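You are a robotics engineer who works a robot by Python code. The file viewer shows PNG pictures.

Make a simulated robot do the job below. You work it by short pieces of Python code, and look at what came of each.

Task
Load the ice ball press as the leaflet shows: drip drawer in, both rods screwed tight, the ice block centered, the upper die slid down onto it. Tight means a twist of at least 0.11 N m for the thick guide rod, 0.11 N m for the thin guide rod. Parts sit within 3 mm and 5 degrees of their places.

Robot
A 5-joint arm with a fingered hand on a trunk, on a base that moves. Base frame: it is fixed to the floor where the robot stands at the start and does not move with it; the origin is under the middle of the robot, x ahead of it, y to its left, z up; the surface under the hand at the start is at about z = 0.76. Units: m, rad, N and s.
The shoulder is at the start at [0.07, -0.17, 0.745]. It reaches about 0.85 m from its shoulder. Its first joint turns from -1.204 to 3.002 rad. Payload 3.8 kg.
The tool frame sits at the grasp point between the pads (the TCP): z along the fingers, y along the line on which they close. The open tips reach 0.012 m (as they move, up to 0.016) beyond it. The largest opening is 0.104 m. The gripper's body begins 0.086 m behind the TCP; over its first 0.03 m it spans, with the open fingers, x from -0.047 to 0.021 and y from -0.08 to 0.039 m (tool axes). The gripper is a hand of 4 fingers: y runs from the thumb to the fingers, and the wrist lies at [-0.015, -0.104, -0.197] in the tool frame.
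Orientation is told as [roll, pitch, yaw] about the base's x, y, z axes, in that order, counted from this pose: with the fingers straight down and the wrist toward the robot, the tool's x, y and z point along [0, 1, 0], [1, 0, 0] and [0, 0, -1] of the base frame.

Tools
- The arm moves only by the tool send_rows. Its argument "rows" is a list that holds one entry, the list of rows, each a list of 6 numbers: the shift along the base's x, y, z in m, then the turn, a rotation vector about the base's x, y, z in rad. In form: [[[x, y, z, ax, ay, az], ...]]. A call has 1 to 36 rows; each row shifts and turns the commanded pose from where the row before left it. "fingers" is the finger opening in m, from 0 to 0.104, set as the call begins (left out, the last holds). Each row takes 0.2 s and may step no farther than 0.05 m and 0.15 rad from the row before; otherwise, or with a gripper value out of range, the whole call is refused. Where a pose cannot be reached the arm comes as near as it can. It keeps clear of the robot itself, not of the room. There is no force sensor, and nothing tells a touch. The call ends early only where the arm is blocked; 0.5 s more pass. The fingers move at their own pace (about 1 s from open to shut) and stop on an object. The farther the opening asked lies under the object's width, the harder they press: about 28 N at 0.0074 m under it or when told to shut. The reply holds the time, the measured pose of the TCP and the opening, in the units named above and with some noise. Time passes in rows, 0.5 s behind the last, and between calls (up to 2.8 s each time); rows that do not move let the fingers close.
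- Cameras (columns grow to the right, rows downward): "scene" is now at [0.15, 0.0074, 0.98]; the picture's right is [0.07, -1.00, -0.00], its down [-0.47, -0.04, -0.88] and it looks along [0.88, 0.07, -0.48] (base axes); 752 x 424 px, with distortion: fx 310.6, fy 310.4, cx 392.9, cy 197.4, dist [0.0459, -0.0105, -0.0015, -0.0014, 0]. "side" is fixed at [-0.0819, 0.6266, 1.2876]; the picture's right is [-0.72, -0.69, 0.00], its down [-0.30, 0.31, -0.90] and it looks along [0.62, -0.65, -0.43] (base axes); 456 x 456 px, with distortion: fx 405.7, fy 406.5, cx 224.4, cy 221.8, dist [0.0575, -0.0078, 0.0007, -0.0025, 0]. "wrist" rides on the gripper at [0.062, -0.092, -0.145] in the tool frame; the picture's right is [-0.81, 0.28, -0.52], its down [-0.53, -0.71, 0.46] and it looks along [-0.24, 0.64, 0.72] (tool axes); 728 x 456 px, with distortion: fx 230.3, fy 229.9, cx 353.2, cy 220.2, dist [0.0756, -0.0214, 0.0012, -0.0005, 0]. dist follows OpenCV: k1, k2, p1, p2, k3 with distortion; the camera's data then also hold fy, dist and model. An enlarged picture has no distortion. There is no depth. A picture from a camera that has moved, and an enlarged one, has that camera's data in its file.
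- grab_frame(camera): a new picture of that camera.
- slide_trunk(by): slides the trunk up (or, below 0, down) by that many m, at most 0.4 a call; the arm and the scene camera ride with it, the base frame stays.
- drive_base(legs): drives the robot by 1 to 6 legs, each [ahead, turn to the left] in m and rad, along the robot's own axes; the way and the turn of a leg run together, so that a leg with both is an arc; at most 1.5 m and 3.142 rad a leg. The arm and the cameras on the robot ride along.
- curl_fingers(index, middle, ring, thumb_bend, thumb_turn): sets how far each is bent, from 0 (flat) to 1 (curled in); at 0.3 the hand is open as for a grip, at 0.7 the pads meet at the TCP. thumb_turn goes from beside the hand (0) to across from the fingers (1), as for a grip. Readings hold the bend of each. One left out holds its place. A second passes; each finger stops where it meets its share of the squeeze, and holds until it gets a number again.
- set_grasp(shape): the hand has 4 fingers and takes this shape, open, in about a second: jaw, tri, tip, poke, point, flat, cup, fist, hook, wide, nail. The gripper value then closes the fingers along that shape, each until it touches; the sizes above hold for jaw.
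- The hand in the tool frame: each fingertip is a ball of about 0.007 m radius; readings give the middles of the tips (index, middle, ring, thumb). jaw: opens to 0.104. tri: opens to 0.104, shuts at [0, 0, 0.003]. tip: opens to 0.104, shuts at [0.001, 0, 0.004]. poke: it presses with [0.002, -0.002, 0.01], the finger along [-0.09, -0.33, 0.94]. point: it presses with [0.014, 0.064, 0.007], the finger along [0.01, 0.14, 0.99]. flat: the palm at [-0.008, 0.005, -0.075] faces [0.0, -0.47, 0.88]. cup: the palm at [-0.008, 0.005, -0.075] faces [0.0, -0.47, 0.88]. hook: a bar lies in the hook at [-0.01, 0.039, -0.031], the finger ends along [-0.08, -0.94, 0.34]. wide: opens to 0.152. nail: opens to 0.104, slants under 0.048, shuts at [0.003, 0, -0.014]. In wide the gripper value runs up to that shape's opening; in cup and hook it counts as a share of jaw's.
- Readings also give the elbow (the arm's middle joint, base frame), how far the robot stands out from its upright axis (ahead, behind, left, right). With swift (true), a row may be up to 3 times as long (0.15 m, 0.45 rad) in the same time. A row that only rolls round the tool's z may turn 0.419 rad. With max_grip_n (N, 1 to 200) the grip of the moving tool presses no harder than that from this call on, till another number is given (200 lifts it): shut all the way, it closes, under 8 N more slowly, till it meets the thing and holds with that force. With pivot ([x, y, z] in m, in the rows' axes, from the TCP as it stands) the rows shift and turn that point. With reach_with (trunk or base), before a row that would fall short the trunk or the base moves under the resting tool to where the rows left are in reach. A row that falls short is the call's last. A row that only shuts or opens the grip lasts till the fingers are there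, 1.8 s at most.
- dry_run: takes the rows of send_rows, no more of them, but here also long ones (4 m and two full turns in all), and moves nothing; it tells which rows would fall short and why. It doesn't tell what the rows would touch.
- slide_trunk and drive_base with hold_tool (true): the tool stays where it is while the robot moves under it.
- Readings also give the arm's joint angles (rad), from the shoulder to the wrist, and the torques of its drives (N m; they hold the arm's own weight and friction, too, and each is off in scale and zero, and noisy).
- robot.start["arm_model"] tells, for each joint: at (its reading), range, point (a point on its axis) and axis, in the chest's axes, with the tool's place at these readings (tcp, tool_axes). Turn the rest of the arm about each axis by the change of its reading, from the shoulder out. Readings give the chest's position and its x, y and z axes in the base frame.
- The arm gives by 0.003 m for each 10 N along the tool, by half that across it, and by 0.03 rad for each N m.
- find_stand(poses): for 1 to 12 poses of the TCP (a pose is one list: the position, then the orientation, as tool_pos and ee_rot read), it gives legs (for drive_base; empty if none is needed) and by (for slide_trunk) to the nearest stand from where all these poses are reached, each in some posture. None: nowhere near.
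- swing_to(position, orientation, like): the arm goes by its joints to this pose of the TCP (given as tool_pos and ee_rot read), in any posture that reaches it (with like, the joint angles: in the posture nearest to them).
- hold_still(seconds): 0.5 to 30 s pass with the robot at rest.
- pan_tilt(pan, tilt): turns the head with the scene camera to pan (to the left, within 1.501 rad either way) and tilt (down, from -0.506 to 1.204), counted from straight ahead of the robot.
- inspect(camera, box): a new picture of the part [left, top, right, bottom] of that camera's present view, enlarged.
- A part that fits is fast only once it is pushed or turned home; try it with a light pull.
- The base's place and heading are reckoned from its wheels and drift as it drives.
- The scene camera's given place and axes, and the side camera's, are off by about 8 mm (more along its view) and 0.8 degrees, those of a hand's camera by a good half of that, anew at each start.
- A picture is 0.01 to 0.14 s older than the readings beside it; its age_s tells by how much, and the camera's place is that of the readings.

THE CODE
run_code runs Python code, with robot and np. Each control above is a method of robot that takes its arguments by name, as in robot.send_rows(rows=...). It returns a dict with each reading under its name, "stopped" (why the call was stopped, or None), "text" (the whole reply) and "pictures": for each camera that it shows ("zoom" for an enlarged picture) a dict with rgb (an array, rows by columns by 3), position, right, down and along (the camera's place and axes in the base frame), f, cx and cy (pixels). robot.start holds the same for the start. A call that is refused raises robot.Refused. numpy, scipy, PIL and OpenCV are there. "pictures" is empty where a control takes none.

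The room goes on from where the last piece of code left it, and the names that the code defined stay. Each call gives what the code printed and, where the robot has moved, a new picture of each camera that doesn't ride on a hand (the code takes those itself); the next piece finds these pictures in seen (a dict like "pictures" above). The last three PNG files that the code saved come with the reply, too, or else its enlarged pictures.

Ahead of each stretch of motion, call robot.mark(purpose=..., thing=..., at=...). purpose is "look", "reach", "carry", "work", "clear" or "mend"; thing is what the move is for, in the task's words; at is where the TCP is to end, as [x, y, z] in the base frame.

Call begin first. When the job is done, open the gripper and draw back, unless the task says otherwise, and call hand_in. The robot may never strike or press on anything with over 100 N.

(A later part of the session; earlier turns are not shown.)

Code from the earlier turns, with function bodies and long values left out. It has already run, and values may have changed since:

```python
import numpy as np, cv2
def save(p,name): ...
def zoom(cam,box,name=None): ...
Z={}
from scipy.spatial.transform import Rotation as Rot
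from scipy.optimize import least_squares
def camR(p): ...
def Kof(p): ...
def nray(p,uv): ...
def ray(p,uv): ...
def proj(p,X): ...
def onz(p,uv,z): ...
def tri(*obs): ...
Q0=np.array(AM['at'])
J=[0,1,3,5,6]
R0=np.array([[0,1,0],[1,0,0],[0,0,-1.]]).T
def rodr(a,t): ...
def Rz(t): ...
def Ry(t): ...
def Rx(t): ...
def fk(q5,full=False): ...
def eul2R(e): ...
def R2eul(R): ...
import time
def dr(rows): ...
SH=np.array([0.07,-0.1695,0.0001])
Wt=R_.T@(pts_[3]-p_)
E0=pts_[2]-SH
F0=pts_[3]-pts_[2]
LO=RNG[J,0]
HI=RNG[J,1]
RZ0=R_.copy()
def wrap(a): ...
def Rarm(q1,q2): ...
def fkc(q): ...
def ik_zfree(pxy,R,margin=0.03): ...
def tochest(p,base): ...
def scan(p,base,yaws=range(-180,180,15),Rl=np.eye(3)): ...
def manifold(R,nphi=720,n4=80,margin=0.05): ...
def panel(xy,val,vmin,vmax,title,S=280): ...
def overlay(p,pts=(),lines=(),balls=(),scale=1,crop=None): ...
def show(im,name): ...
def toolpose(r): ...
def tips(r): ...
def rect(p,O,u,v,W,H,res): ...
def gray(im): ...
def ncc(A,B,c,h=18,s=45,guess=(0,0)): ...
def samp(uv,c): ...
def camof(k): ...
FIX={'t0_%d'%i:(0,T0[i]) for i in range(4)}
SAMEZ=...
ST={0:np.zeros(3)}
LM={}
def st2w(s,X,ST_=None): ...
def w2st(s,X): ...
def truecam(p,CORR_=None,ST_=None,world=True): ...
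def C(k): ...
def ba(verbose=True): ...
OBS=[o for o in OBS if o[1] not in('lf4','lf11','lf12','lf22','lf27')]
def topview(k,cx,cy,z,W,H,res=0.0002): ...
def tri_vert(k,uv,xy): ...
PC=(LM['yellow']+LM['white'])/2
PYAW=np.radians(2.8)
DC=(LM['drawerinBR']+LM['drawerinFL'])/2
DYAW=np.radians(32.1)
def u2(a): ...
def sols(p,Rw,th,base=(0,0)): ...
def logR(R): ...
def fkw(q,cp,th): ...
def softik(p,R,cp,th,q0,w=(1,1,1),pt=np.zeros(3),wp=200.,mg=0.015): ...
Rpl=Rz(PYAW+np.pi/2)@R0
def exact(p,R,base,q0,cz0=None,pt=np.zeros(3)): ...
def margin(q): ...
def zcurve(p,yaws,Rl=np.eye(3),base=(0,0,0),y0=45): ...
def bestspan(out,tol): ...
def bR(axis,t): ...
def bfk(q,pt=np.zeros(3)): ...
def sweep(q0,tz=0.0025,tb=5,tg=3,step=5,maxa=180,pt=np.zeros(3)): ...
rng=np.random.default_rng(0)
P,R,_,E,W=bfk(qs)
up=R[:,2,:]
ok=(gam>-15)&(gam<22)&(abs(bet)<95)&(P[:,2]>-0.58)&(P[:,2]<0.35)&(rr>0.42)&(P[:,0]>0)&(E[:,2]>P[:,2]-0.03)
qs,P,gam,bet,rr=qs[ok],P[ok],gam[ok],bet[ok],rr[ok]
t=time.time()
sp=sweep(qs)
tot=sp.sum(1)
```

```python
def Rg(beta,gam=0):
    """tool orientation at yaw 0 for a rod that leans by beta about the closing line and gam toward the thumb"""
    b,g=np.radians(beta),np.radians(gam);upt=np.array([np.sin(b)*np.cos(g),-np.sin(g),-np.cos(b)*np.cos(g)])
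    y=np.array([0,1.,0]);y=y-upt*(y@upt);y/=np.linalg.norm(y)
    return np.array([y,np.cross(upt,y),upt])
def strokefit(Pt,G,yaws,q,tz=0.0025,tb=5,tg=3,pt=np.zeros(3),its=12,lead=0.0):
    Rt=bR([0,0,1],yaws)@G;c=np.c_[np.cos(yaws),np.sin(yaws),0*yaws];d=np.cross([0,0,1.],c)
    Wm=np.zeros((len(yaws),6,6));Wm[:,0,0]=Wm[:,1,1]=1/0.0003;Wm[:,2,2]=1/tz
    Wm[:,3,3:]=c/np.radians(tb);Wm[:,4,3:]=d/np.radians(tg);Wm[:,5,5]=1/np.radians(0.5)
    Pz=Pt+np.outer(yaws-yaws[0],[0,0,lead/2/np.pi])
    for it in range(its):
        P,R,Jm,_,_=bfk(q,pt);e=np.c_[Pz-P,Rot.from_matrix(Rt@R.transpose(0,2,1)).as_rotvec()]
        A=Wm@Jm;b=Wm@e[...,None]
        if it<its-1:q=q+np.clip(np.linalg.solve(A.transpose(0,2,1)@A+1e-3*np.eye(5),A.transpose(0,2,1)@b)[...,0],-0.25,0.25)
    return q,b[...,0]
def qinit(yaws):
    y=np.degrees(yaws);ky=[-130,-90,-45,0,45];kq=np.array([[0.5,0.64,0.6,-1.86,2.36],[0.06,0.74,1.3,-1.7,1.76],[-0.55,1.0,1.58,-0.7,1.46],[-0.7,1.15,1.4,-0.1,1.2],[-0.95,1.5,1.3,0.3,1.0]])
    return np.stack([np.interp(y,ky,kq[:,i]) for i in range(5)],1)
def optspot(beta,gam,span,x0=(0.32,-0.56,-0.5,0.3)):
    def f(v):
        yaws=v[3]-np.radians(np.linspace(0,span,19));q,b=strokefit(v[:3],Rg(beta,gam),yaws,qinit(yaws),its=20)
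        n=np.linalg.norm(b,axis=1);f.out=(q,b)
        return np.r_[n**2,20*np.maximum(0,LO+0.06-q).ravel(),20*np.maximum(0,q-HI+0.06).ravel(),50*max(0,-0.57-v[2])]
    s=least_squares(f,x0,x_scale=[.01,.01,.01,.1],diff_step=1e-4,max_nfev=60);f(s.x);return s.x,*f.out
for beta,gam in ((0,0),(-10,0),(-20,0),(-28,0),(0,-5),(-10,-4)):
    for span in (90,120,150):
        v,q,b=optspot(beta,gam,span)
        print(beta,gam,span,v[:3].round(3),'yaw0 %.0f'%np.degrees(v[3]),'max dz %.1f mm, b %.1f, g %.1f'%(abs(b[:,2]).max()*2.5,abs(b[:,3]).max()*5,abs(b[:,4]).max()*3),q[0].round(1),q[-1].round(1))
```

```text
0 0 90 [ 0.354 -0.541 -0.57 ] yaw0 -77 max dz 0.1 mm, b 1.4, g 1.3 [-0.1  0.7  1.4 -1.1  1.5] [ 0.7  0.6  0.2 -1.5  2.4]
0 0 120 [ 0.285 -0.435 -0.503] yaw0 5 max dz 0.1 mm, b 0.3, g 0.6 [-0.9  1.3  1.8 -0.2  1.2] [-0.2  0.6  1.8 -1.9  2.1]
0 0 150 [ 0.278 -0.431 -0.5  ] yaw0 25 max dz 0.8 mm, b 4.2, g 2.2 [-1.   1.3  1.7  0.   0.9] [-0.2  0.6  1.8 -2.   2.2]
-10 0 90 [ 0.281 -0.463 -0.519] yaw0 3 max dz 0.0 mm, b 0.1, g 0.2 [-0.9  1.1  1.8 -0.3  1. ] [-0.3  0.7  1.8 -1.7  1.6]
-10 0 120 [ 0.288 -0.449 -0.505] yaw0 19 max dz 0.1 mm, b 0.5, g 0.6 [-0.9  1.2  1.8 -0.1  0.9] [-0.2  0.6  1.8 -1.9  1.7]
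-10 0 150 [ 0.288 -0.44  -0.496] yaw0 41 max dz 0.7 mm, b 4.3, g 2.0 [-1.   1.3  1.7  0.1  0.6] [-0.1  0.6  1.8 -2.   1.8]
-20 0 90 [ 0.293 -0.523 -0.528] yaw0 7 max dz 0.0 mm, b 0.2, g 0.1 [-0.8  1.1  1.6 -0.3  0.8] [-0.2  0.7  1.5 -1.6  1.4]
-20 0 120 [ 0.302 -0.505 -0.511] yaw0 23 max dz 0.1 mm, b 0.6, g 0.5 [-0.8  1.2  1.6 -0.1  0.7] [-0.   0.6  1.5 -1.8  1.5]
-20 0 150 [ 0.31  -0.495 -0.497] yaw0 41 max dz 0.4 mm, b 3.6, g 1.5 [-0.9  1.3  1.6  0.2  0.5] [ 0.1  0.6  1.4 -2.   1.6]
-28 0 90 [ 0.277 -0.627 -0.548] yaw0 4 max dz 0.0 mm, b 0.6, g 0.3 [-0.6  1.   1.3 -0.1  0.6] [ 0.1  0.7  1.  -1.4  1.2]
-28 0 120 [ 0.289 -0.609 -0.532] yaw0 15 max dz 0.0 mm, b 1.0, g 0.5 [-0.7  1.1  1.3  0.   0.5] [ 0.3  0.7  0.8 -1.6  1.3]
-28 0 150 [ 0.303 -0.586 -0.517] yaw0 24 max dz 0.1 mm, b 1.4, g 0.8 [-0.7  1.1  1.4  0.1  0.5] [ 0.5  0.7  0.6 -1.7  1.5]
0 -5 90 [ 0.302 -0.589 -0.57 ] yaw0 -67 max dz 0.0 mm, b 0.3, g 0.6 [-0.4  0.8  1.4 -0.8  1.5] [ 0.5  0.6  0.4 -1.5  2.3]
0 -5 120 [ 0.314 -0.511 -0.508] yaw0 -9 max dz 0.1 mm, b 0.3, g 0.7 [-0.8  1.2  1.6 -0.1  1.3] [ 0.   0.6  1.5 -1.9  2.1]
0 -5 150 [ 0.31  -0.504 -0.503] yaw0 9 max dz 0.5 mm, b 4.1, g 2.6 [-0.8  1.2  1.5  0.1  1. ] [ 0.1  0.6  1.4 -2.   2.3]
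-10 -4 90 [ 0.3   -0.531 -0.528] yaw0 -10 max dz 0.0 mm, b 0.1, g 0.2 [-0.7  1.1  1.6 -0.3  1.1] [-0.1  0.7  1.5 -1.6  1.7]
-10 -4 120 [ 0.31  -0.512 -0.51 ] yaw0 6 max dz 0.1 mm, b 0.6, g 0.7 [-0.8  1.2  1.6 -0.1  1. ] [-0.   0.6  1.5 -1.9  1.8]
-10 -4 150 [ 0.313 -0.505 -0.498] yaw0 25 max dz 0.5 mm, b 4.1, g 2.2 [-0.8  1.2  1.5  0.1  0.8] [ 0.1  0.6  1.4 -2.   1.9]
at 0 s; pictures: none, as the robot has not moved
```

```python
def arc(base,ahead,turn):
    x,y,t=base
    if abs(turn)<1e-9: return np.array([x+ahead*np.cos(t),y+ahead*np.sin(t),t])
    r=ahead/turn;return np.array([x+r*(np.sin(t+turn)-np.sin(t)),y-r*(np.cos(t+turn)-np.cos(t)),t+turn])
gD=DC-0.024*u2(DYAW);gD[2]=0.775;RD=Rz(DYAW+np.pi/2)@R0
for th in (15,18,20,22,24,27):
    b=arc((0,0,0),-0.055,np.radians(th));q,cz,e=exact(gD,RD,b,np.array([-0.95,2.35,1.8,0.7,0.75]));print(th,b,q.round(2),round(cz,3),'%.1e'%e,'margin %.2f'%margin(q))
B1=arc((0,0,0),-0.055,np.radians(20))
for th in (42,46,50,54):
    q=np.array([-0.9,2.0,2.3,-0.2,1.2]);zs=[]
    for s in (-0.126,-0.11,-0.095,-0.078):
        g=PC+s*u2(PYAW);g[2]=0.781;q,cz,e=exact(g,Rpl,(B1[0],B1[1],np.radians(th)),q);zs.append(cz)
    print(th,round(zs[0],3),((np.array(zs)-zs[0])*1000).round(1),q.round(2))
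def jpath(q0,q1,n=24,wq=0.15,wr=0.15,via=None,extra=None):
    """smooth joint path that keeps the tool's way short"""
    s=np.linspace(0,1,n+1)[:,None];Q=q0+(q1-q0)*s if via is None else via
    def f(x):
        Q=np.vstack([q0,x.reshape(-1,5),q1]);P,R,_,E,W=bfk(Q)
        r=[np.diff(P,axis=0).ravel(),wq*np.diff(Q,axis=0).ravel(),wr*0.707*np.diff(R,axis=0).ravel()]
        if extra: r.append(extra(Q,P,R,E,W))
        return np.concatenate(r)
    lo=np.tile(np.minimum(LO+0.04,np.minimum(q0,q1)-1e-3),n-1);hi=np.tile(np.maximum(HI-0.04,np.maximum(q0,q1)+1e-3),n-1)
    r=least_squares(f,np.clip(Q[1:-1].ravel(),lo+1e-5,hi-1e-5),bounds=(lo,hi),max_nfev=60)
    return np.vstack([q0,r.x.reshape(-1,5),q1])
def retime(Q,vp=0.04,vr=0.12,vq=0.2,ease=True):
    """resample a joint path so that rows stay under vp (m), vr (rad), vq (rad of a joint), with soft ends"""
    from scipy.interpolate import CubicSpline
    t=np.linspace(0,1,len(Q));f=CubicSpline(t,Q) if len(Q)>2 else (lambda s:Q[0]+np.outer(s,Q[1]-Q[0]))
    tt=np.linspace(0,1,401);D=f(tt);P,R,_,_,_=bfk(D)
    ds=np.maximum.reduce([np.linalg.norm(np.diff(P,axis=0),axis=1)/vp,Rot.from_matrix(R[1:]@R[:-1].transpose(0,2,1)).magnitude()/vr,abs(np.diff(D,axis=0)).max(1)/vq])
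    S=np.r_[0,np.cumsum(ds)];n=max(1,int(np.ceil(S[-1]+(1 if ease and S[-1]>1.5 else 0))))
    w=np.ones(n)
    if ease and n>=3:w[0]=w[-1]=0.5
    return f(np.interp(np.r_[0,np.cumsum(w)]/w.sum()*S[-1],S,tt))
def q2rows(Q,th):
    P,R,_,_,_=bfk(Q);Rb=Rz(th)
    return np.c_[np.diff(P,axis=0)@Rb.T,Rot.from_matrix(R[1:]@R[:-1].transpose(0,2,1)).as_rotvec()@Rb.T]
qD,czD,_=exact(gD,RD,B1,np.array([-0.95,2.35,1.8,0.7,0.75]))
Qa=jpath(Q0[J],qD,wq=0.08);Qa=retime(Qa,vp=0.048,vr=0.145,vq=0.25);print(len(Qa))
for q in Qa[::2]:
    P,R,E,W=fkw(q,(B1[0],B1[1],1.145),B1[2]);print(q.round(2),P.round(2),E.round(2),W.round(2),R[:,2].round(2))
```

```text
15 [-0.0544 -0.0072  0.2618] [-0.8   2.44  1.72  0.95  0.84] 1.023 6.5e-16 margin 0.12
18 [-0.0541 -0.0086  0.3142] [-0.93  2.37  1.7   0.85  0.77] 1.083 4.7e-16 margin 0.20
20 [-0.0539 -0.0095  0.3491] [-0.99  2.32  1.69  0.81  0.73] 1.11 6.6e-16 margin 0.16
22 [-0.0537 -0.0104  0.384 ] [-1.04  2.27  1.67  0.78  0.71] 1.131 7.3e-16 margin 0.12
24 [-0.0534 -0.0114  0.4189] [-1.07  2.22  1.66  0.76  0.68] 1.149 7.1e-16 margin 0.08
27 [-0.053  -0.0127  0.4712] [-1.12  2.15  1.64  0.73  0.65] 1.172 3.8e-16 margin 0.03
42 1.138 [0.  1.6 1.9 0.9] [-0.88  2.    2.21 -0.11  1.28]
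46 1.169 [0.  2.  2.9 2.7] [-0.95  1.86  2.17 -0.12  1.19]
50 1.197 [0.  2.2 3.4 3.6] [-0.99  1.73  2.12 -0.12  1.11]
54 1.222 [0.  2.3 3.6 4. ] [-1.03  1.6   2.06 -0.11  1.03]
27
[ 2.22 -0.23  0.33 -1.9   0.23] [0.51 0.18 1.38] [0.27 0.01 1.37] [0.42 0.13 1.58] [ 0. -0. -1.]
[ 1.99 -0.19  0.7  -1.96  0.16] [0.55 0.18 1.36] [0.32 0.02 1.31] [0.44 0.11 1.55] [ 0.06  0.06 -1.  ]
[ 1.69 -0.15  1.2  -1.97  0.08] [0.58 0.16 1.32] [0.36 0.02 1.21] [0.45 0.07 1.48] [ 0.23  0.16 -0.96]
[ 1.37 -0.11  1.7  -1.94  0.  ] [0.58 0.12 1.26] [0.37 0.01 1.11] [0.42 0.02 1.39] [ 0.4   0.22 -0.89]
[ 0.97 -0.04  2.15 -1.73 -0.05] [0.57 0.07 1.18] [ 0.34 -0.03  0.98] [ 0.38 -0.02  1.26] [ 0.63  0.24 -0.74]
[ 0.52  0.11  2.4  -1.31  0.  ] [0.55 0.01 1.11] [ 0.26 -0.11  0.87] [ 0.34 -0.06  1.14] [ 0.8   0.19 -0.57]
[ 0.1   0.45  2.44 -0.81  0.23] [ 0.53 -0.03  1.04] [ 0.18 -0.26  0.84] [ 0.32 -0.12  1.04] [ 0.87  0.2  -0.46]
[-0.14  0.89  2.37 -0.47  0.49] [ 0.51 -0.05  0.99] [ 0.16 -0.39  0.93] [ 0.33 -0.18  1.01] [ 0.82  0.29 -0.5 ]
[-0.3   1.22  2.27 -0.2   0.64] [ 0.5  -0.07  0.95] [ 0.17 -0.45  1.03] [ 0.35 -0.22  1.01] [ 0.71  0.34 -0.61]
[-0.43  1.5   2.15  0.05  0.73] [ 0.49 -0.09  0.91] [ 0.2  -0.46  1.11] [ 0.38 -0.25  1.01] [ 0.58  0.36 -0.73]
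[-0.55  1.74  2.04  0.29  0.77] [ 0.47 -0.11  0.88] [ 0.24 -0.44  1.18] [ 0.41 -0.27  1.02] [ 0.43  0.32 -0.85]
[-0.69  1.96  1.92  0.49  0.77] [ 0.45 -0.13  0.86] [ 0.28 -0.4   1.23] [ 0.44 -0.28  1.03] [ 0.27  0.23 -0.93]
[-0.85  2.17  1.8   0.68  0.75] [ 0.44 -0.16  0.83] [ 0.32 -0.35  1.25] [ 0.47 -0.27  1.02] [ 0.11  0.11 -0.99]
[-0.99  2.32  1.69  0.81  0.73] [ 0.43 -0.17  0.81] [ 0.35 -0.31  1.25] [ 0.5  -0.25  1.01] [-0.  0. -1.]
at 0 s; pictures: none, as the robot has not moved
```

```python
LOG=[]
class S: pass
S.r=robot.start;S.stand=0;S.q=Q0[J].copy()
def upd(r,name=''):
    S.r=r;LOG.append((name,{k:v for k,v in r.items() if k!='pictures'}))
    if r.get('stopped'): print('STOPPED',name,r['stopped'])
    return r
def chest(r=None):
    r=r or S.r;ax=np.array(r['chest axes']);return np.array(r['chest position']),float(np.arctan2(ax[0][1],ax[0][0]))
def qmeas(r=None): return np.array((r or S.r)['joint angles'])[J]
def status():
    cp,th=chest();p,R=toolpose(S.r);P,Q,_,_=fkw(S.q,cp,th)
    print('t %.1f tcp'%S.r['clock'],p,'rpy',np.degrees(S.r['ee_rot']).round(1),'open',S.r['opening'],'| chest',cp,'%.2f'%np.degrees(th),'| meas-cmd',((p-P)*1000).round(1),np.degrees(logR(R@Q.T)).round(2),'dq',(qmeas()-S.q).round(3),'tau',np.array(S.r['joint torques'])[J])
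def goq(Q,name='',check=True,**kw):
    assert np.abs(Q[0]-S.q).max()<1e-6
    rows=q2rows(Q,chest()[1])
    for i in range(0,len(rows),36):
        part=rows[i:i+36]
        if check:
            t=dr(part)
            if 'every row' not in t: print(t);raise RuntimeError('dry run')
        r=upd(robot.send_rows(rows=[part.tolist()],**kw),name)
        if r.get('stopped'): status();raise RuntimeError('stopped')
        S.q=Q[min(i+36,len(Q)-1)].copy()
    status()
def trunk(by): upd(robot.slide_trunk(by=float(by)),'trunk');status()
def drive(*legs):
    upd(robot.drive_base(legs=[[float(a),float(b)] for a,b in legs]),'drive');n=max(ST)+1;ST[n]=ST[S.stand].copy();S.stand=n;status()
def Zm(name,cam,box=None):
    p=robot.grab_frame(camera=cam)['pictures'][cam] if box is None else zoom(cam,[int(round(v)) for v in box])
    p['cam']=cam;p['stand']=S.stand;p['reading']={k:v for k,v in S.r.items() if k!='pictures'};Z[name]=p;return p
TH1=np.radians(18);B1=arc((0,0,0),-0.055,TH1)
qD,czD,_=exact(gD,RD,B1,np.array([-0.95,2.35,1.8,0.7,0.75]))
Qa=jpath(Q0[J],qD,wq=0.08,extra=lambda Q,P,R,E,W:0.6*np.maximum(0,-0.2-E[:,2]));Qa=retime(Qa,vp=0.048,vr=0.145,vq=0.25);print(len(Qa),czD)
for q in Qa[::3]:
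    P,R,E,W=fkw(q,(B1[0],B1[1],1.145),B1[2]);print(q.round(2),P.round(2),E.round(2),W.round(2))
print(dr(q2rows(Qa,0)))
robot.mark(purpose='reach',thing='drip drawer',at=gD.round(3).tolist())
trunk(0.4)
drive((-0.055,TH1))
print(S.r['text'])
```

```text
28 1.0830952953936483
[ 2.22 -0.23  0.33 -1.9   0.23] [0.52 0.16 1.38] [0.28 0.   1.37] [0.42 0.12 1.58]
[ 1.87 -0.15  0.95 -1.97  0.12] [0.57 0.13 1.36] [ 0.35 -0.    1.27] [0.45 0.06 1.53]
[ 1.44 -0.04  1.68 -1.94  0.04] [0.59 0.06 1.3 ] [ 0.38 -0.03  1.13] [ 0.42 -0.02  1.41]
[ 0.93  0.16  2.23 -1.59  0.08] [ 0.58 -0.03  1.22] [ 0.35 -0.11  0.97] [ 0.37 -0.08  1.25]
[ 0.31  0.74  2.41 -0.89  0.53] [ 0.56 -0.09  1.13] [ 0.23 -0.33  0.91] [ 0.35 -0.16  1.11]
[-0.04  1.22  2.31 -0.42  0.78] [ 0.54 -0.09  1.05] [ 0.19 -0.44  1.03] [ 0.36 -0.22  1.08]
[-0.26  1.57  2.15 -0.    0.88] [ 0.52 -0.1   0.99] [ 0.2  -0.46  1.14] [ 0.39 -0.26  1.07]
[-0.47  1.86  1.99  0.37  0.89] [ 0.49 -0.12  0.93] [ 0.23 -0.44  1.22] [ 0.42 -0.28  1.07]
[-0.7   2.14  1.84  0.65  0.83] [ 0.45 -0.15  0.88] [ 0.29 -0.38  1.27] [ 0.46 -0.28  1.06]
[-0.93  2.37  1.7   0.85  0.77] [ 0.43 -0.17  0.84] [ 0.34 -0.31  1.27] [ 0.5  -0.25  1.03]
every row is in reach
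t 5.1 tcp [ 0.5976 -0.0155  1.3835] rpy [0. 0. 0.] open 0.1036 | chest [0.001  0.0001 1.1432] 0.00 | meas-cmd [-1.5 -1.2  0.9] [0.01 0.   0.  ] dq [ 0.006  0.    -0.012  0.007  0.001] tau [14.52  3.11  2.97  0.72  0.11]
t 6.7 tcp [0.5176 0.163  1.3841] rpy [-0.1 -0.2 18. ] open 0.1036 | chest [-0.0561 -0.0091  1.1448] 18.05 | meas-cmd [ 0.6  0.5 -0.1] [ 0.01 -0.18 -0.05] dq [ 0.006  0.    -0.01   0.007 -0.   ] tau [13.99  2.77  3.14  0.55  0.09]
clock: 6.7
tool_pos: [0.5176, 0.163, 1.3841]
ee_rot: [-0.001, -0.003, 0.314]
opening: 0.1036
shape: jaw
bend: [0.3, 0.3, 0.3, 0.3, 0.97]
fingertips: [[0.0058, 0.0581, 0.0032], [-0.0111, 0.0585, 0.0033], [-0.0285, 0.0594, 0.0007], [-0.0004, -0.0589, 0.0022]]
joint angles: [2.222, -0.229, 0.0, 0.321, 0.0, -1.895, 0.229]
joint torques: [13.99, 2.77, 0.64, 3.14, 0.06, 0.55, 0.09]
elbow: [0.2696, 0.0, 1.3677]
trunk travel left (down, up): [-0.596, 0.344]
robot x, y, heading: [-0.0568, -0.0078, 0.315]
stands out: [0.675, 0.272, 0.309, 0.309]
chest position: [-0.0561, -0.0091, 1.1448]
chest axes: [[0.9508, 0.3098, -0.0007], [-0.3098, 0.9508, 0.0006], [0.0008, -0.0004, 1.0]]
head pan, tilt: [0.073, 0.496]
at 7 s; pictures: scene, side
```

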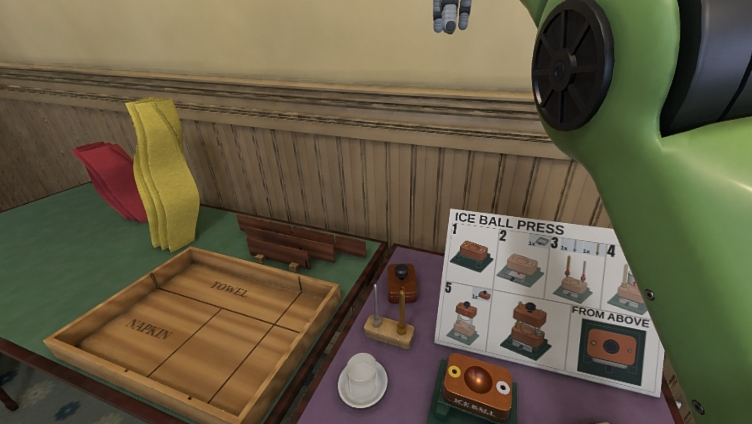

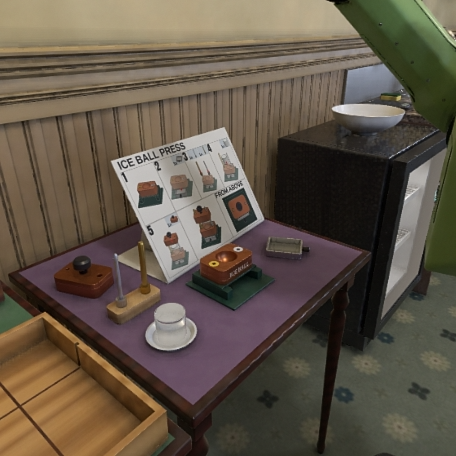

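```python
a=Zm('s1_leaf','scene',[430,200,670,400]);b=Zm('s1_leaf2','scene',[540,215,665,300]);c=Zm('s1_rods','scene',[330,255,455,355]);d=Zm('s1_ice','scene',[300,340,425,412]);e=Zm('s1_press','scene',[415,345,540,424])
Zm('s1_sleaf','side',[108,120,270,282]);Zm('s1_sleaf2','side',[180,130,260,210])
show(np.hstack([Z['s1_sleaf']['rgb'],Z['s1_sleaf2']['rgb']]),'a.png')
show(np.vstack([np.hstack([b['rgb'],c['rgb']]),np.hstack([d['rgb'],e['rgb']])]),'b.png')
```

```text
at 7 s; pictures: a.png, b.png
```

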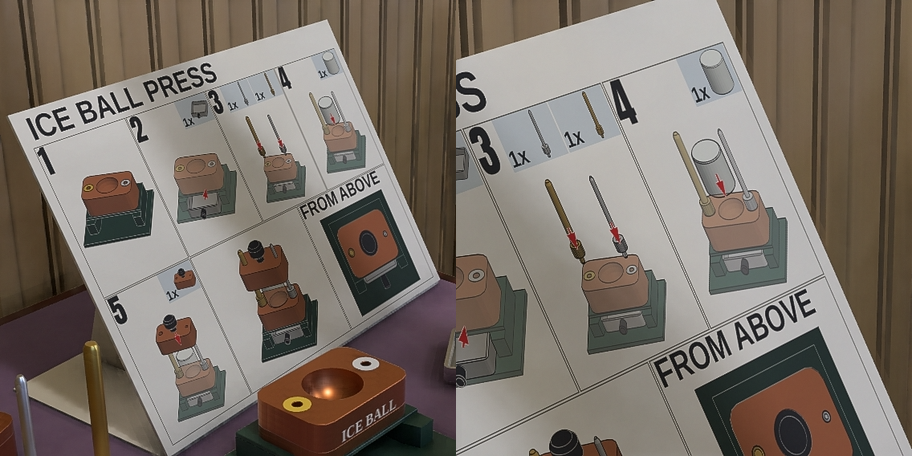

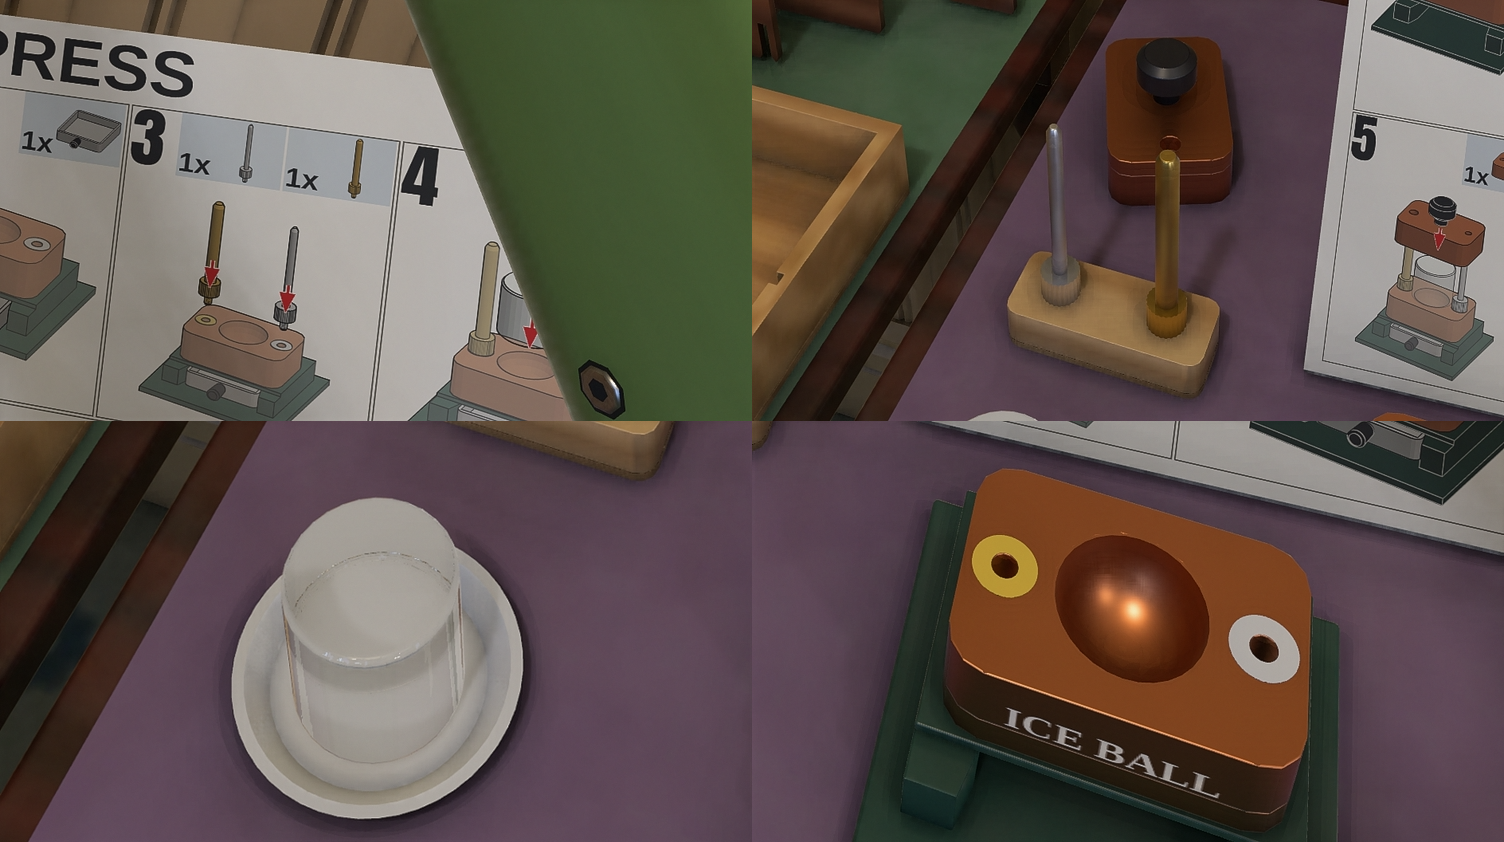

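```python
for k in ('s1_leaf','s1_leaf2','s1_rods','s1_ice','s1_press'):print(Z[k]['position'],Z[k]['along'])
def leafplane():
    P=np.array([LM[n] for n in LM if n.startswith('lf') and any(o[1]==n for o in OBS)]);c=P.mean(0);n=np.linalg.svd(P-c)[2][2];n*=np.sign(n[2])
    u=np.cross([0,0,1.],n);u/=np.linalg.norm(u);u*=-np.sign(u[1]);v=np.cross(n,u);v*=np.sign(v[2]);return c,u,v,n
def patch(k,X,u,v,h,res):
    im,uv=rect(C(k),X-(h*res)*u-(h*res)*v,u,v,(2*h+1.01)*res,(2*h+1.01)*res,res);return im,uv
def auto_leaf(k,search=0.015,sig=1.0,thr=0.85):
    c,u,v,n=leafplane();res=0.0006;added=0;global OBS
    OBS=[o for o in OBS if not(o[0]==k and o[1].startswith('lf'))]
    for o in [o for o in OBS if o[1].startswith('lf') and o[0].startswith('lf_sd')]:
        oo,d=ray(C(o[0]),o[2]);X=oo+d*((c-oo)@n)/(d@n)
        A=gray(patch(o[0],X,u,v,18,res)[0]);s=int(search/res);B,uv=patch(k,X,u,v,18+s,res);B=gray(B)
        if ((X-C(k)['position'])@C(k)['along'])<0.02: continue
        m=cv2.matchTemplate(B,A,cv2.TM_CCOEFF_NORMED);_,val,_,(i,j)=cv2.minMaxLoc(m)
        if val<thr or not(0<i<m.shape[1]-1 and 0<j<m.shape[0]-1):continue
        dx=0.5*(m[j,i-1]-m[j,i+1])/(m[j,i-1]-2*val+m[j,i+1]);dy=0.5*(m[j-1,i]-m[j+1,i])/(m[j-1,i]-2*val+m[j+1,i])
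        OBS.append((k,o[1],samp(uv,(i+18+dx,j+18+dy)),sig));added+=1
    print(k,'leaflet matches',added)
def washer(k,name,h=110,res=0.0002):
    im,uv=patch(k,LM[name],np.array([0,-1.,0]),np.array([1.,0,0]),h,res);f=cv2.GaussianBlur(im.astype(np.float32),(0,0),1)+1
    ch=f[...,1]/f[...,0] if name=='yellow' else f[...,2]/f[...,0]
    m=(ch>(0.72 if name=='yellow' else 0.7))&(f[...,1]>70)
    if name=='yellow':m&=(f[...,2]/f[...,1]<0.6)
    cs=cv2.findContours(m.astype(np.uint8),cv2.RETR_EXTERNAL,cv2.CHAIN_APPROX_NONE)[0]
    cs=[c for c in cs if len(c)>100];best=min(cs,key=lambda c:abs(cv2.contourArea(c)*res**2-np.pi*0.011**2))
    (x,y),(a,b),_=cv2.fitEllipse(best);print(k,name,'dia %.1f %.1f'%(a*res*1e3,b*res*1e3),'off mm',(np.array([x-h,y-h])*res*1e3).round(1));return samp(uv,(x,y))
def add(k,name,uv,sig=1.5):
    global OBS
    OBS=[o for o in OBS if not(o[0]==k and o[1]==name)]+[(k,name,np.array(uv,float),sig)]
for k in('press','spress','s1_press'):
    for n in('yellow','white'):add(k,n,washer(k,n),0.7)
auto_leaf('s1_leaf')
add('s1_rods','thintop',(1053-752,125));add('s1_rods','thicktop',(1168-752,153));add('s1_rods','knobtop',(1167-752,53));add('s1_rods','diebig',(1170-752,143));add('s1_ice','icetop',(371,581-421),3)
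ba()
upd(robot.set_grasp(shape='tri'),'tri');print(S.r['fingertips'],S.r['bend'],S.r['opening'])
goq(Qa,'to drawer')
```

```text
[0.0851 0.0443 1.3789] [ 0.8135  0.3338 -0.4763]
[0.0851 0.0443 1.3789] [ 0.8135  0.3338 -0.4763]
[0.0851 0.0443 1.3789] [ 0.8135  0.3338 -0.4763]
[0.0851 0.0443 1.3789] [ 0.8135  0.3338 -0.4763]
[0.0851 0.0443 1.3789] [ 0.8135  0.3338 -0.4763]
press yellow dia 21.8 22.1 off mm [-0.1 -0.3]
press white dia 21.9 22.4 off mm [-0.  -0.3]
spress yellow dia 21.8 22.1 off mm [-0.4 -0.1]
spress white dia 22.0 22.4 off mm [-0.3 -0.1]
s1_press yellow dia 21.8 21.9 off mm [-2.   1.1]
s1_press white dia 21.8 21.9 off mm [-1.7  0.9]
s1_leaf leaflet matches 19
rms 0.5901165270222486
bad [('whand', 't0_3', array([ 2.9, -9.1]))]
scene [-0.0075 -0.001   0.0041  0.0069 -0.0072  0.0049] [0.002  0.0017 0.0015 0.0038 0.0042 0.0034]
side [ 0.0015 -0.0035 -0.0001 -0.0026  0.0023  0.0045] [0.0043 0.0033 0.0022 0.0031 0.0042 0.0036]
wrist [ 0.0012 -0.0044  0.0089  0.0083  0.0015  0.0025] [0.001  0.0012 0.0011 0.0049 0.0043 0.0039]
{0: array([0., 0., 0.]), 1: array([ 0.0018,  0.0002, -0.0031])}
[[0.0081, 0.0584, 0.0031], [-0.0096, 0.0591, 0.0036], [-0.026, -0.0073, -0.0523], [-0.0004, -0.0589, 0.0022]] [0.31, 0.3, 0.93, 0.3, 0.97] 0.1021
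t 13.5 tcp [ 0.4242 -0.1718  0.8357] rpy [  0.1  -0.1 122.3] open 0.1021 | chest [-0.056  -0.011   1.1432] 18.03 | meas-cmd [-1.2  1.8  0.6] [0.04 0.16 0.2 ] dq [-0.001 -0.001  0.001  0.004 -0.003] tau [11.67  5.53 -2.93  0.46  0.15]
at 13 s; pictures: scene, side
```

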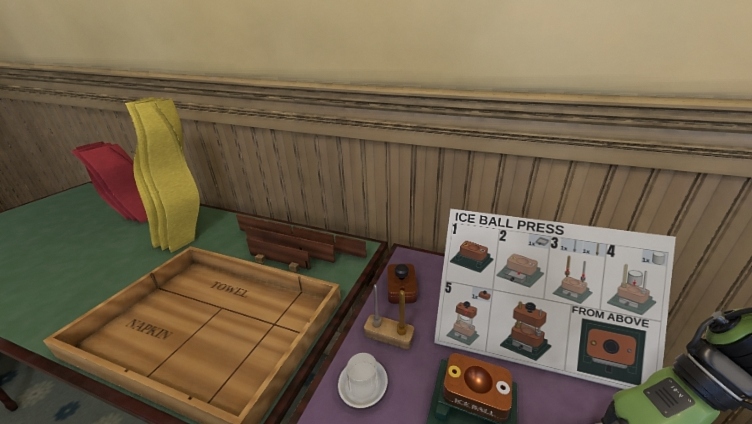

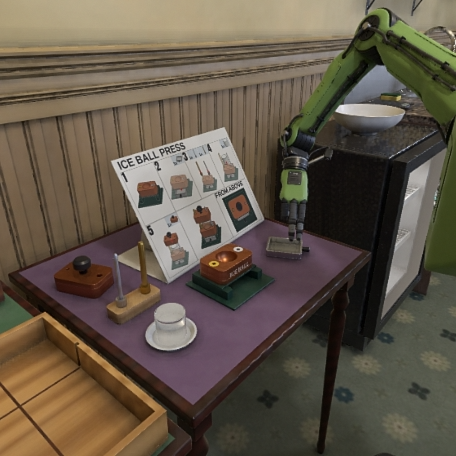

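```python
robot.mark(purpose='look',thing='drip drawer',at=S.r['tool_pos'])
upd(robot.pan_tilt(pan=-0.72,tilt=0.98),'head');status()
def ZA(name,cam,X,half):
    """enlarged picture around the world point X; half = half width in px of the plain picture"""
    p=Zm('_'+cam,cam);u=proj(C(p),X)[0];H,W=p['rgb'].shape[:2];hy=half*H/W
    x0=np.clip(u[0]-half,0,W-2*half);y0=np.clip(u[1]-hy,0,H-2*hy)
    return Zm(name,cam,[x0,y0,x0+2*half,y0+2*hy])
def tipsw(r=None): return st2w(S.stand,tips(r or S.r))
def tcpw(): return st2w(S.stand,S.r['tool_pos'])
def box(c,yaw,L,W,z0,z1):
    P=[np.array([c[0],c[1],0])+Rz(yaw)@np.array([a*L/2,b*W/2,0]) for a,b in((1,1),(1,-1),(-1,-1),(-1,1),(1,1))]
    return [[p+[0,0,z] for p in P] for z in (z0,z1)]
mid=(tcpw()+gD)/2
ZA('d_sc','scene',mid,70);ZA('d_sd','side',mid,38);ZA('d_w','wrist',mid,170)
ln=box(DC,DYAW,0.088,0.078,0.762,0.7795)[1:];bl=[(t,0.007) for t in tipsw()]
show(overlay(C('d_sc'),lines=ln,balls=bl,scale=2),'a.png');show(overlay(C('d_sd'),lines=ln,balls=bl,scale=2),'b.png');show(overlay(C('d_w'),lines=ln,balls=bl,scale=2),'c.png')
```

```text
t 15.0 tcp [ 0.4239 -0.1728  0.8355] rpy [  0.   -0.1 122.2] open 0.1021 | chest [-0.0559 -0.011   1.1432] 18.03 | meas-cmd [-1.6  0.8  0.4] [0.05 0.03 0.08] dq [ 0.001 -0.001  0.001  0.002 -0.001] tau [11.28  5.39 -2.72  0.52  0.06]
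at 15 s; pictures: scene, side, a.png, b.png, c.png
```

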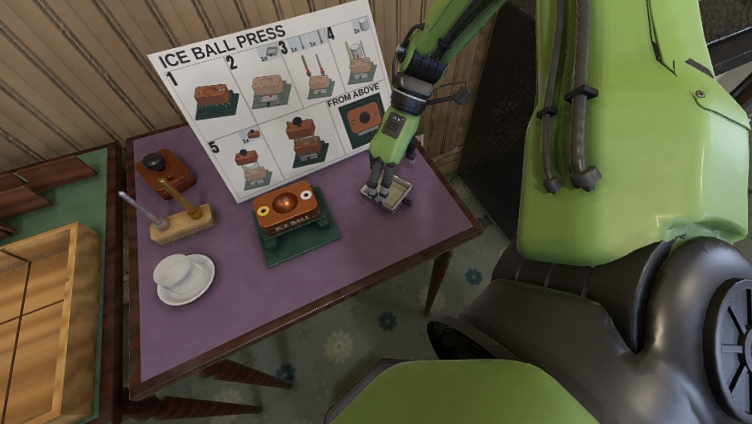

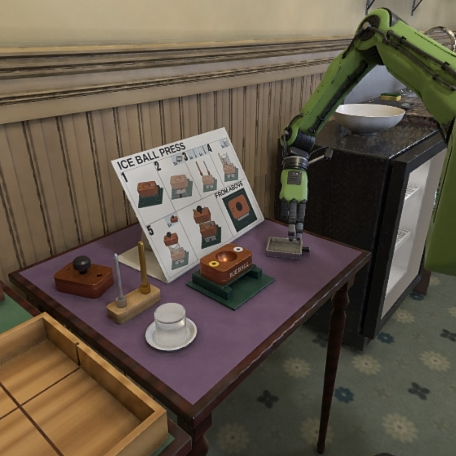

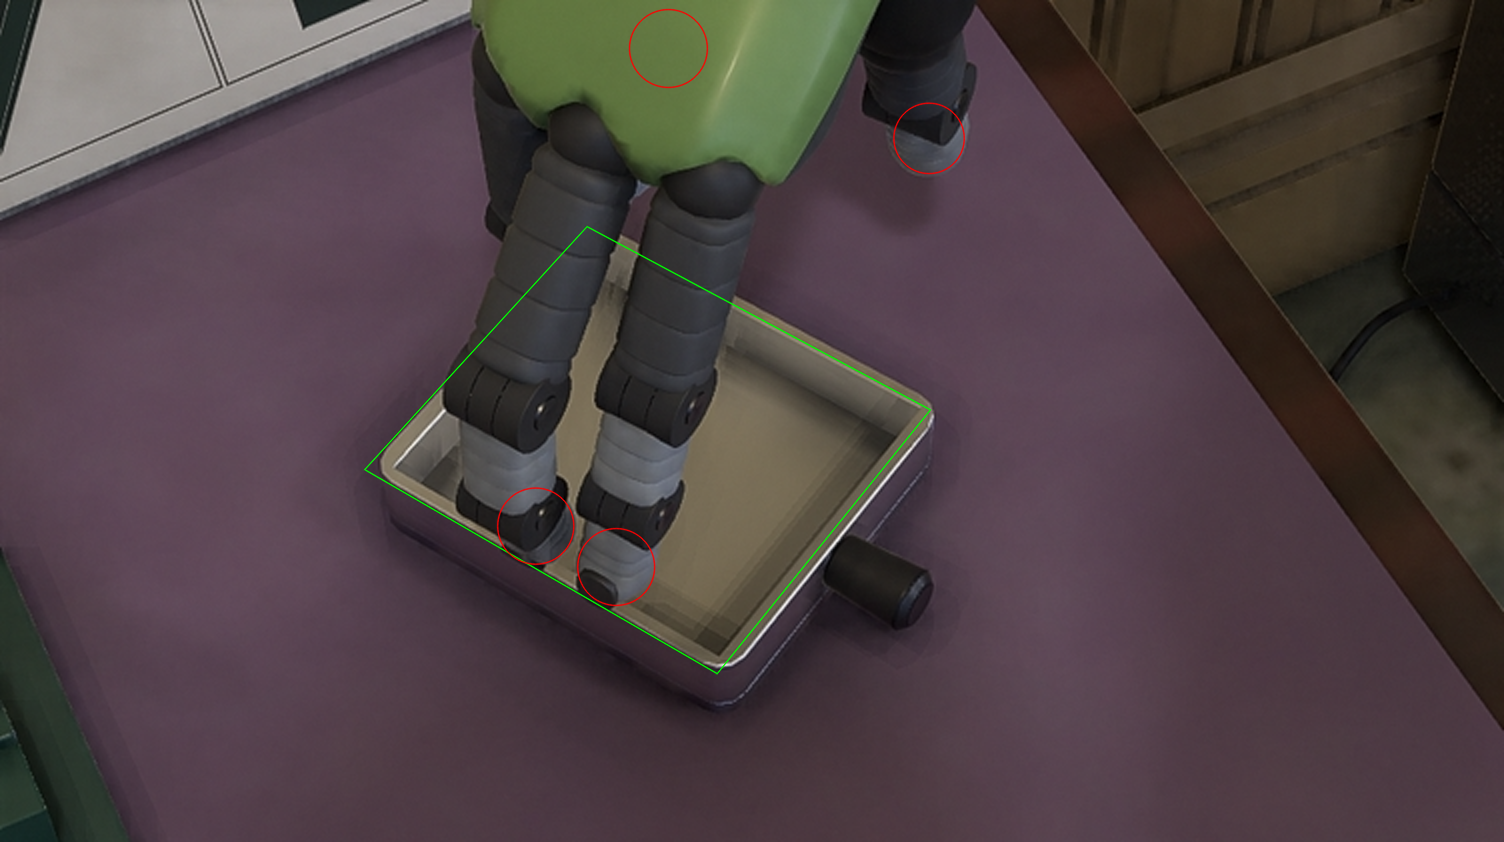

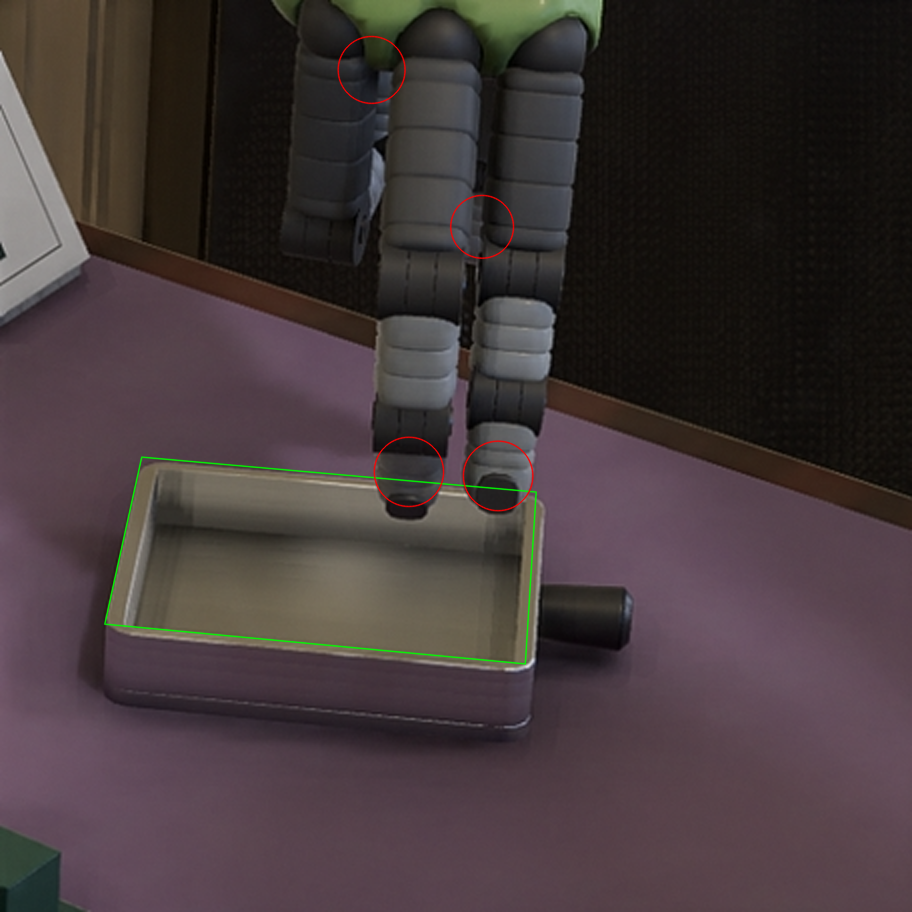

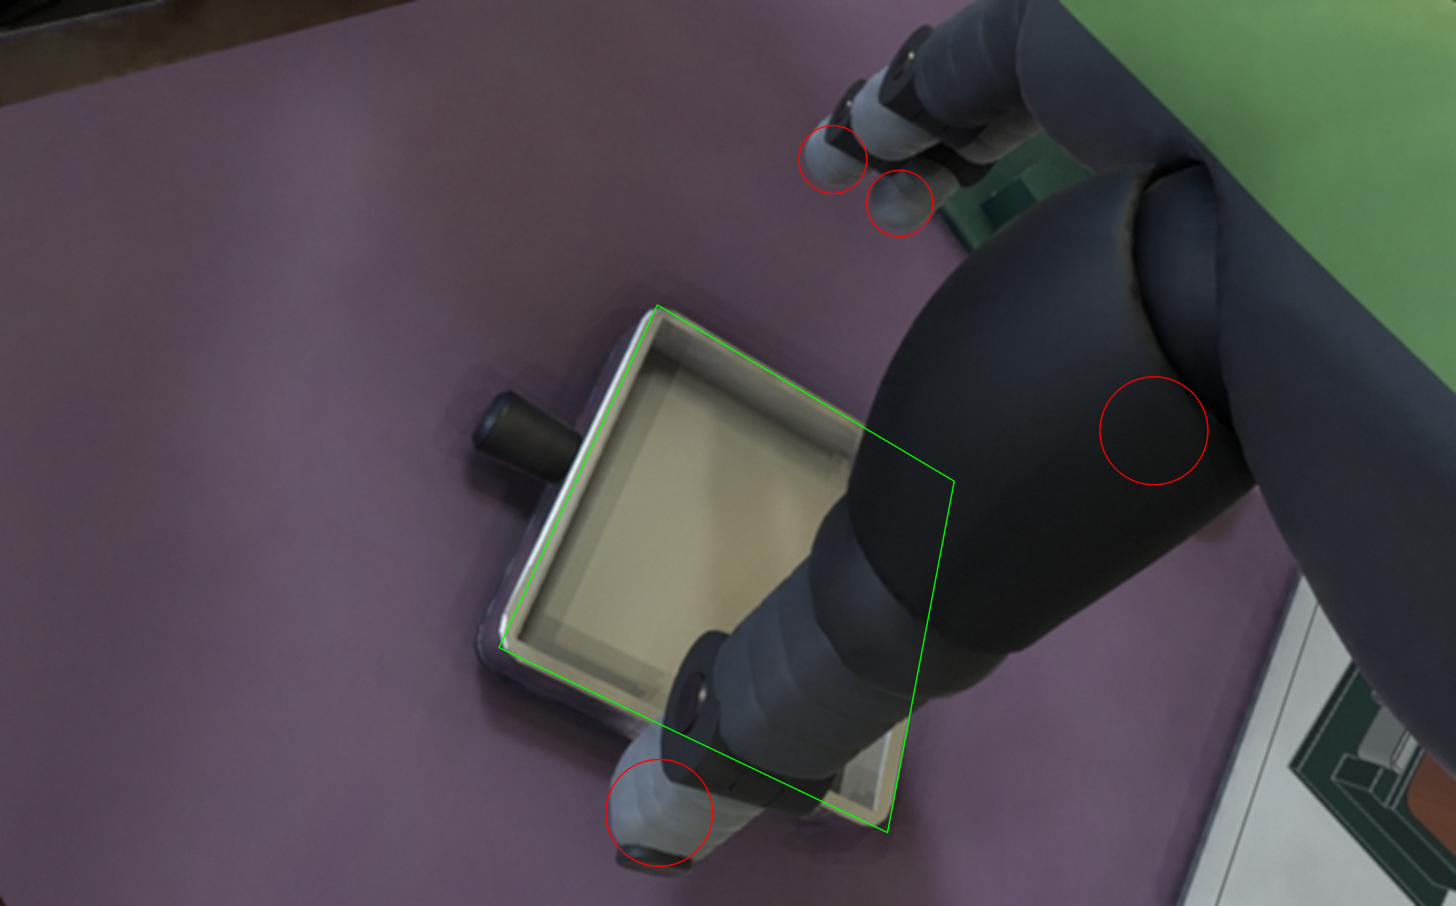

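```python
def addtips(tag,obs,r=None):
    T=tips(r or S.r)
    for k,i,uv,sg in obs:
        FIX['%s_%d'%(tag,i)]=(Z[k]['stand'],T[i]);add(k,'%s_%d'%(tag,i),uv,sg)
h=lambda x,y:((x+0.5)/2-0.5,(y+0.5)/2-0.5)
add('d_sc','drawerinBL',h(395,468));add('d_sc','drawerinFL',h(724,654));add('d_sc','drawerinFR',h(922,409))
add('d_w','drawerinFL',h(663,322),2);add('d_w','drawerinFR',h(518,640),2);add('d_w','drawerinBR',h(875,812),2);add('sdrawer','drawerinFR',(914/3,534/3),2)
SAMEZ[-1].append('drawerinFR')
addtips('t1',[('d_sc',0,h(616,567),2),('d_sc',3,h(929,138),2),('d_sd',0,h(498,477),2),('d_sd',1,h(408,477),2.5),('d_w',0,h(833,155),1.5),('d_w',1,h(899,199),1.5),('d_w',3,h(658,812),2.5)])
ZA('d_leaf','scene',LM['lf9']*0.4+LM['lf17']*0.6+[0,0,0.04],150);auto_leaf('d_leaf')
ZA('d_press','scene',PC-[0.02,0,0.02],63)
for n in('yellow','white'):add('d_press',n,washer('d_press',n),0.7)
ba()
for n in LM:
    if not n.startswith('lf'):print(n,LM[n])
show(overlay(C('d_press'),pts=[LM[n] for n in LM if n.startswith(('plate','rail','roof'))],scale=2),'a.png')
```

```text
d_leaf leaflet matches 18
d_press yellow dia 21.8 21.8 off mm [ 1.5 -0.8]
d_press white dia 21.8 21.9 off mm [ 1.4 -0.9]
rms 0.6311723861067373
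bad [('whand', 't0_3', array([  3.1, -11.4])), ('d_sc', 'drawerinFL', array([-3.1,  0.5]))]
scene [-0.0059 -0.001   0.0035  0.0065 -0.0102  0.0026] [0.0007 0.0008 0.0003 0.0014 0.0013 0.0004]
side [ 0.0046 -0.0033 -0.     -0.0023 -0.0003  0.0025] [0.0024 0.0018 0.0013 0.0017 0.0023 0.0013]
wrist [ 0.0012 -0.0037  0.0085  0.0098 -0.0001  0.0004] [0.0007 0.0008 0.0007 0.003  0.0031 0.0016]
{0: array([0., 0., 0.]), 1: array([ 0.001 ,  0.0005, -0.0034])}
diebig [0.6437 0.2605 0.7955]
diesmall [0.7191 0.2952 0.7955]
drawerinBL [ 0.4609 -0.1071  0.7788]
drawerinBR [ 0.5001 -0.1689  0.7787]
drawerinFL [ 0.3927 -0.1503  0.7787]
icetop [0.4073 0.2535 0.8162]
knobtop [0.6816 0.2777 0.83  ]
plateBL [0.5164 0.1226 0.764 ]
plateBR [ 0.5243 -0.0247  0.764 ]
plateFL [0.3724 0.116  0.7641]
plateFR [ 0.3804 -0.0326  0.7641]
railLbotouter [0.4012 0.1052 0.7668]
railLtopinner [0.403  0.0874 0.7852]
railLtopouter [0.4016 0.1049 0.7854]
railRbotinner [ 0.4066 -0.0016  0.7667]
railRtopinner [ 0.4074 -0.0013  0.7854]
railRtopouter [ 0.4082 -0.0187  0.7853]
roofBL [0.5076 0.1091 0.7891]
roofBR [ 0.5139 -0.0119  0.7892]
roofFL [0.4183 0.1051 0.7893]
roofFR [ 0.4245 -0.0173  0.7892]
thicktop [0.5324 0.22   0.9041]
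thintop [0.5293 0.2797 0.9039]
white [0.4626 0.0044 0.8263]
yellow [0.4585 0.0883 0.8263]
drawerinFR [ 0.4314 -0.2123  0.7788]
at 15 s; pictures: a.png
```

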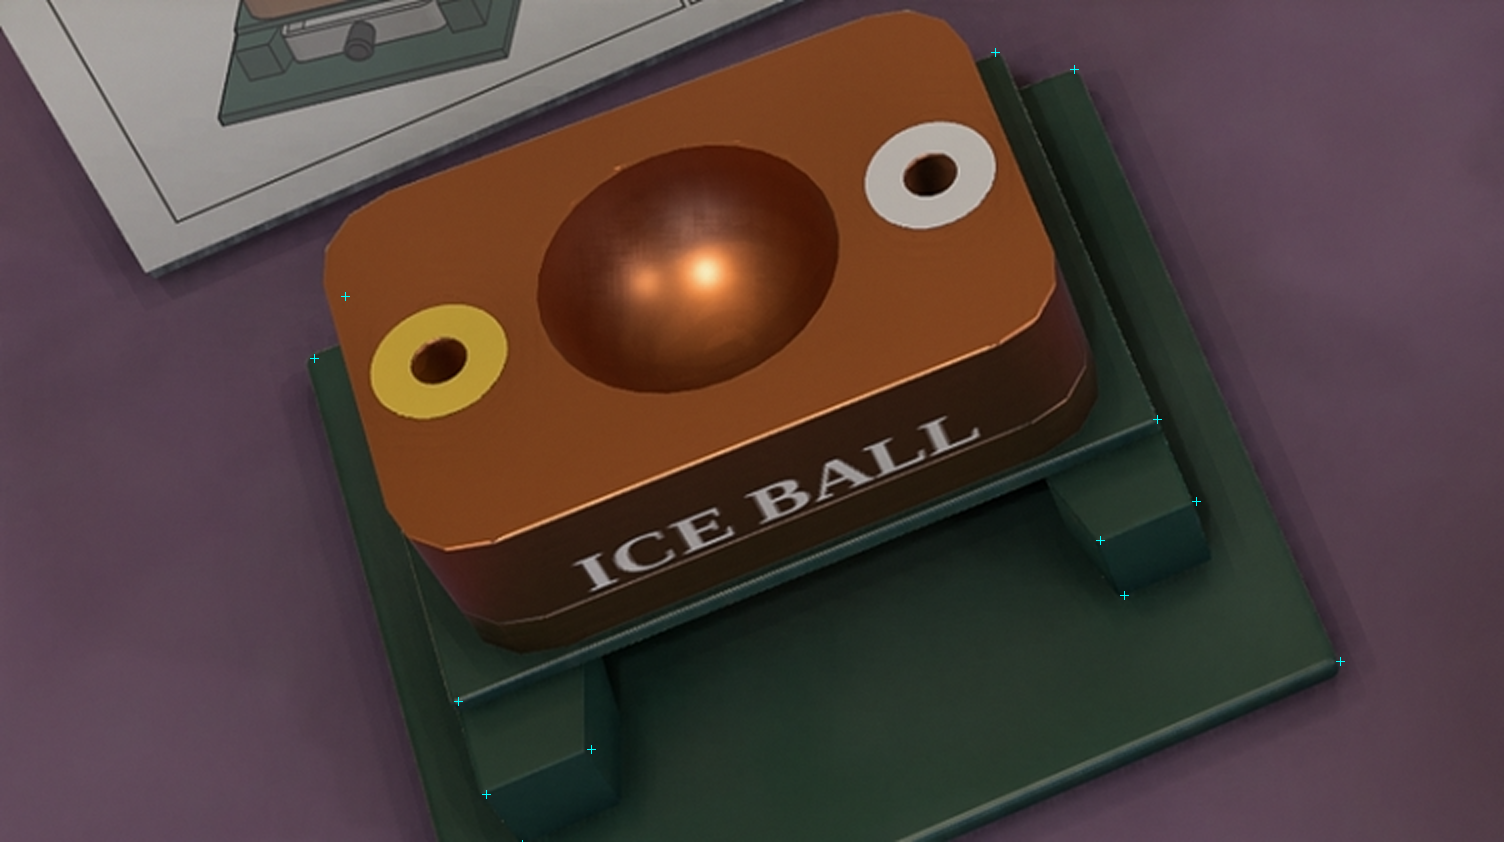

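```python
def grip(op,force=None,n=1,name='grip'):
    kw={} if force is None else {'max_grip_n':float(force)}
    upd(robot.send_rows(rows=[[[0.]*6]*n],fingers=float(op),**kw),name);status();print('   tips',S.r['fingertips'],S.r['bend'])
DC=np.mean([LM['drawerin'+k] for k in('BL','BR','FL','FR')],0);DYAW=np.radians(32.3)
robot.mark(purpose='reach',thing='drip drawer',at=[0.424,-0.172,0.778])
trunk(-0.0575)
grip(0.0,20)
ZA('g_sc','scene',DC,63);ZA('g_sd','side',DC,38);ZA('g_w','wrist',DC,200)
ln=box(DC,DYAW,0.088,0.078,0.762,0.7787)[1:];bl=[(t,0.007) for t in tipsw()]
show(overlay(C('g_sc'),lines=ln,balls=bl),'a.png');show(overlay(C('g_sd'),lines=ln,balls=bl,scale=2),'b.png');show(overlay(C('g_w'),lines=ln,balls=bl),'c.png')
```

```text
t 16.3 tcp [ 0.4239 -0.1706  0.7779] rpy [ -0.1   0.1 122.2] open 0.1021 | chest [-0.0562 -0.0093  1.0894] 18.03 | meas-cmd [-1.3  1.3 -3.4] [-0.07 -0.11  0.03] dq [-0.003 -0.001  0.003 -0.005 -0.003] tau [10.97  4.96 -2.25  0.39  0.05]
t 17.6 tcp [ 0.4247 -0.1726  0.7777] rpy [ -0.1   0.  122.2] open 0.0768 | chest [-0.0559 -0.0095  1.0893] 18.03 | meas-cmd [-0.8 -0.5 -3.5] [ 0.03 -0.05  0.03] dq [-0.003 -0.003  0.001 -0.003 -0.003] tau [11.11  5.43 -2.58  0.54  0.11]
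   tips [[0.0087, 0.045, 0.0038], [-0.0091, 0.0447, 0.0044], [-0.0248, -0.0073, -0.0556], [-0.0001, -0.0465, 0.0028]] [0.41, 0.41, 0.95, 0.4, 0.99]
at 18 s; pictures: scene, side, a.png, b.png, c.png
```

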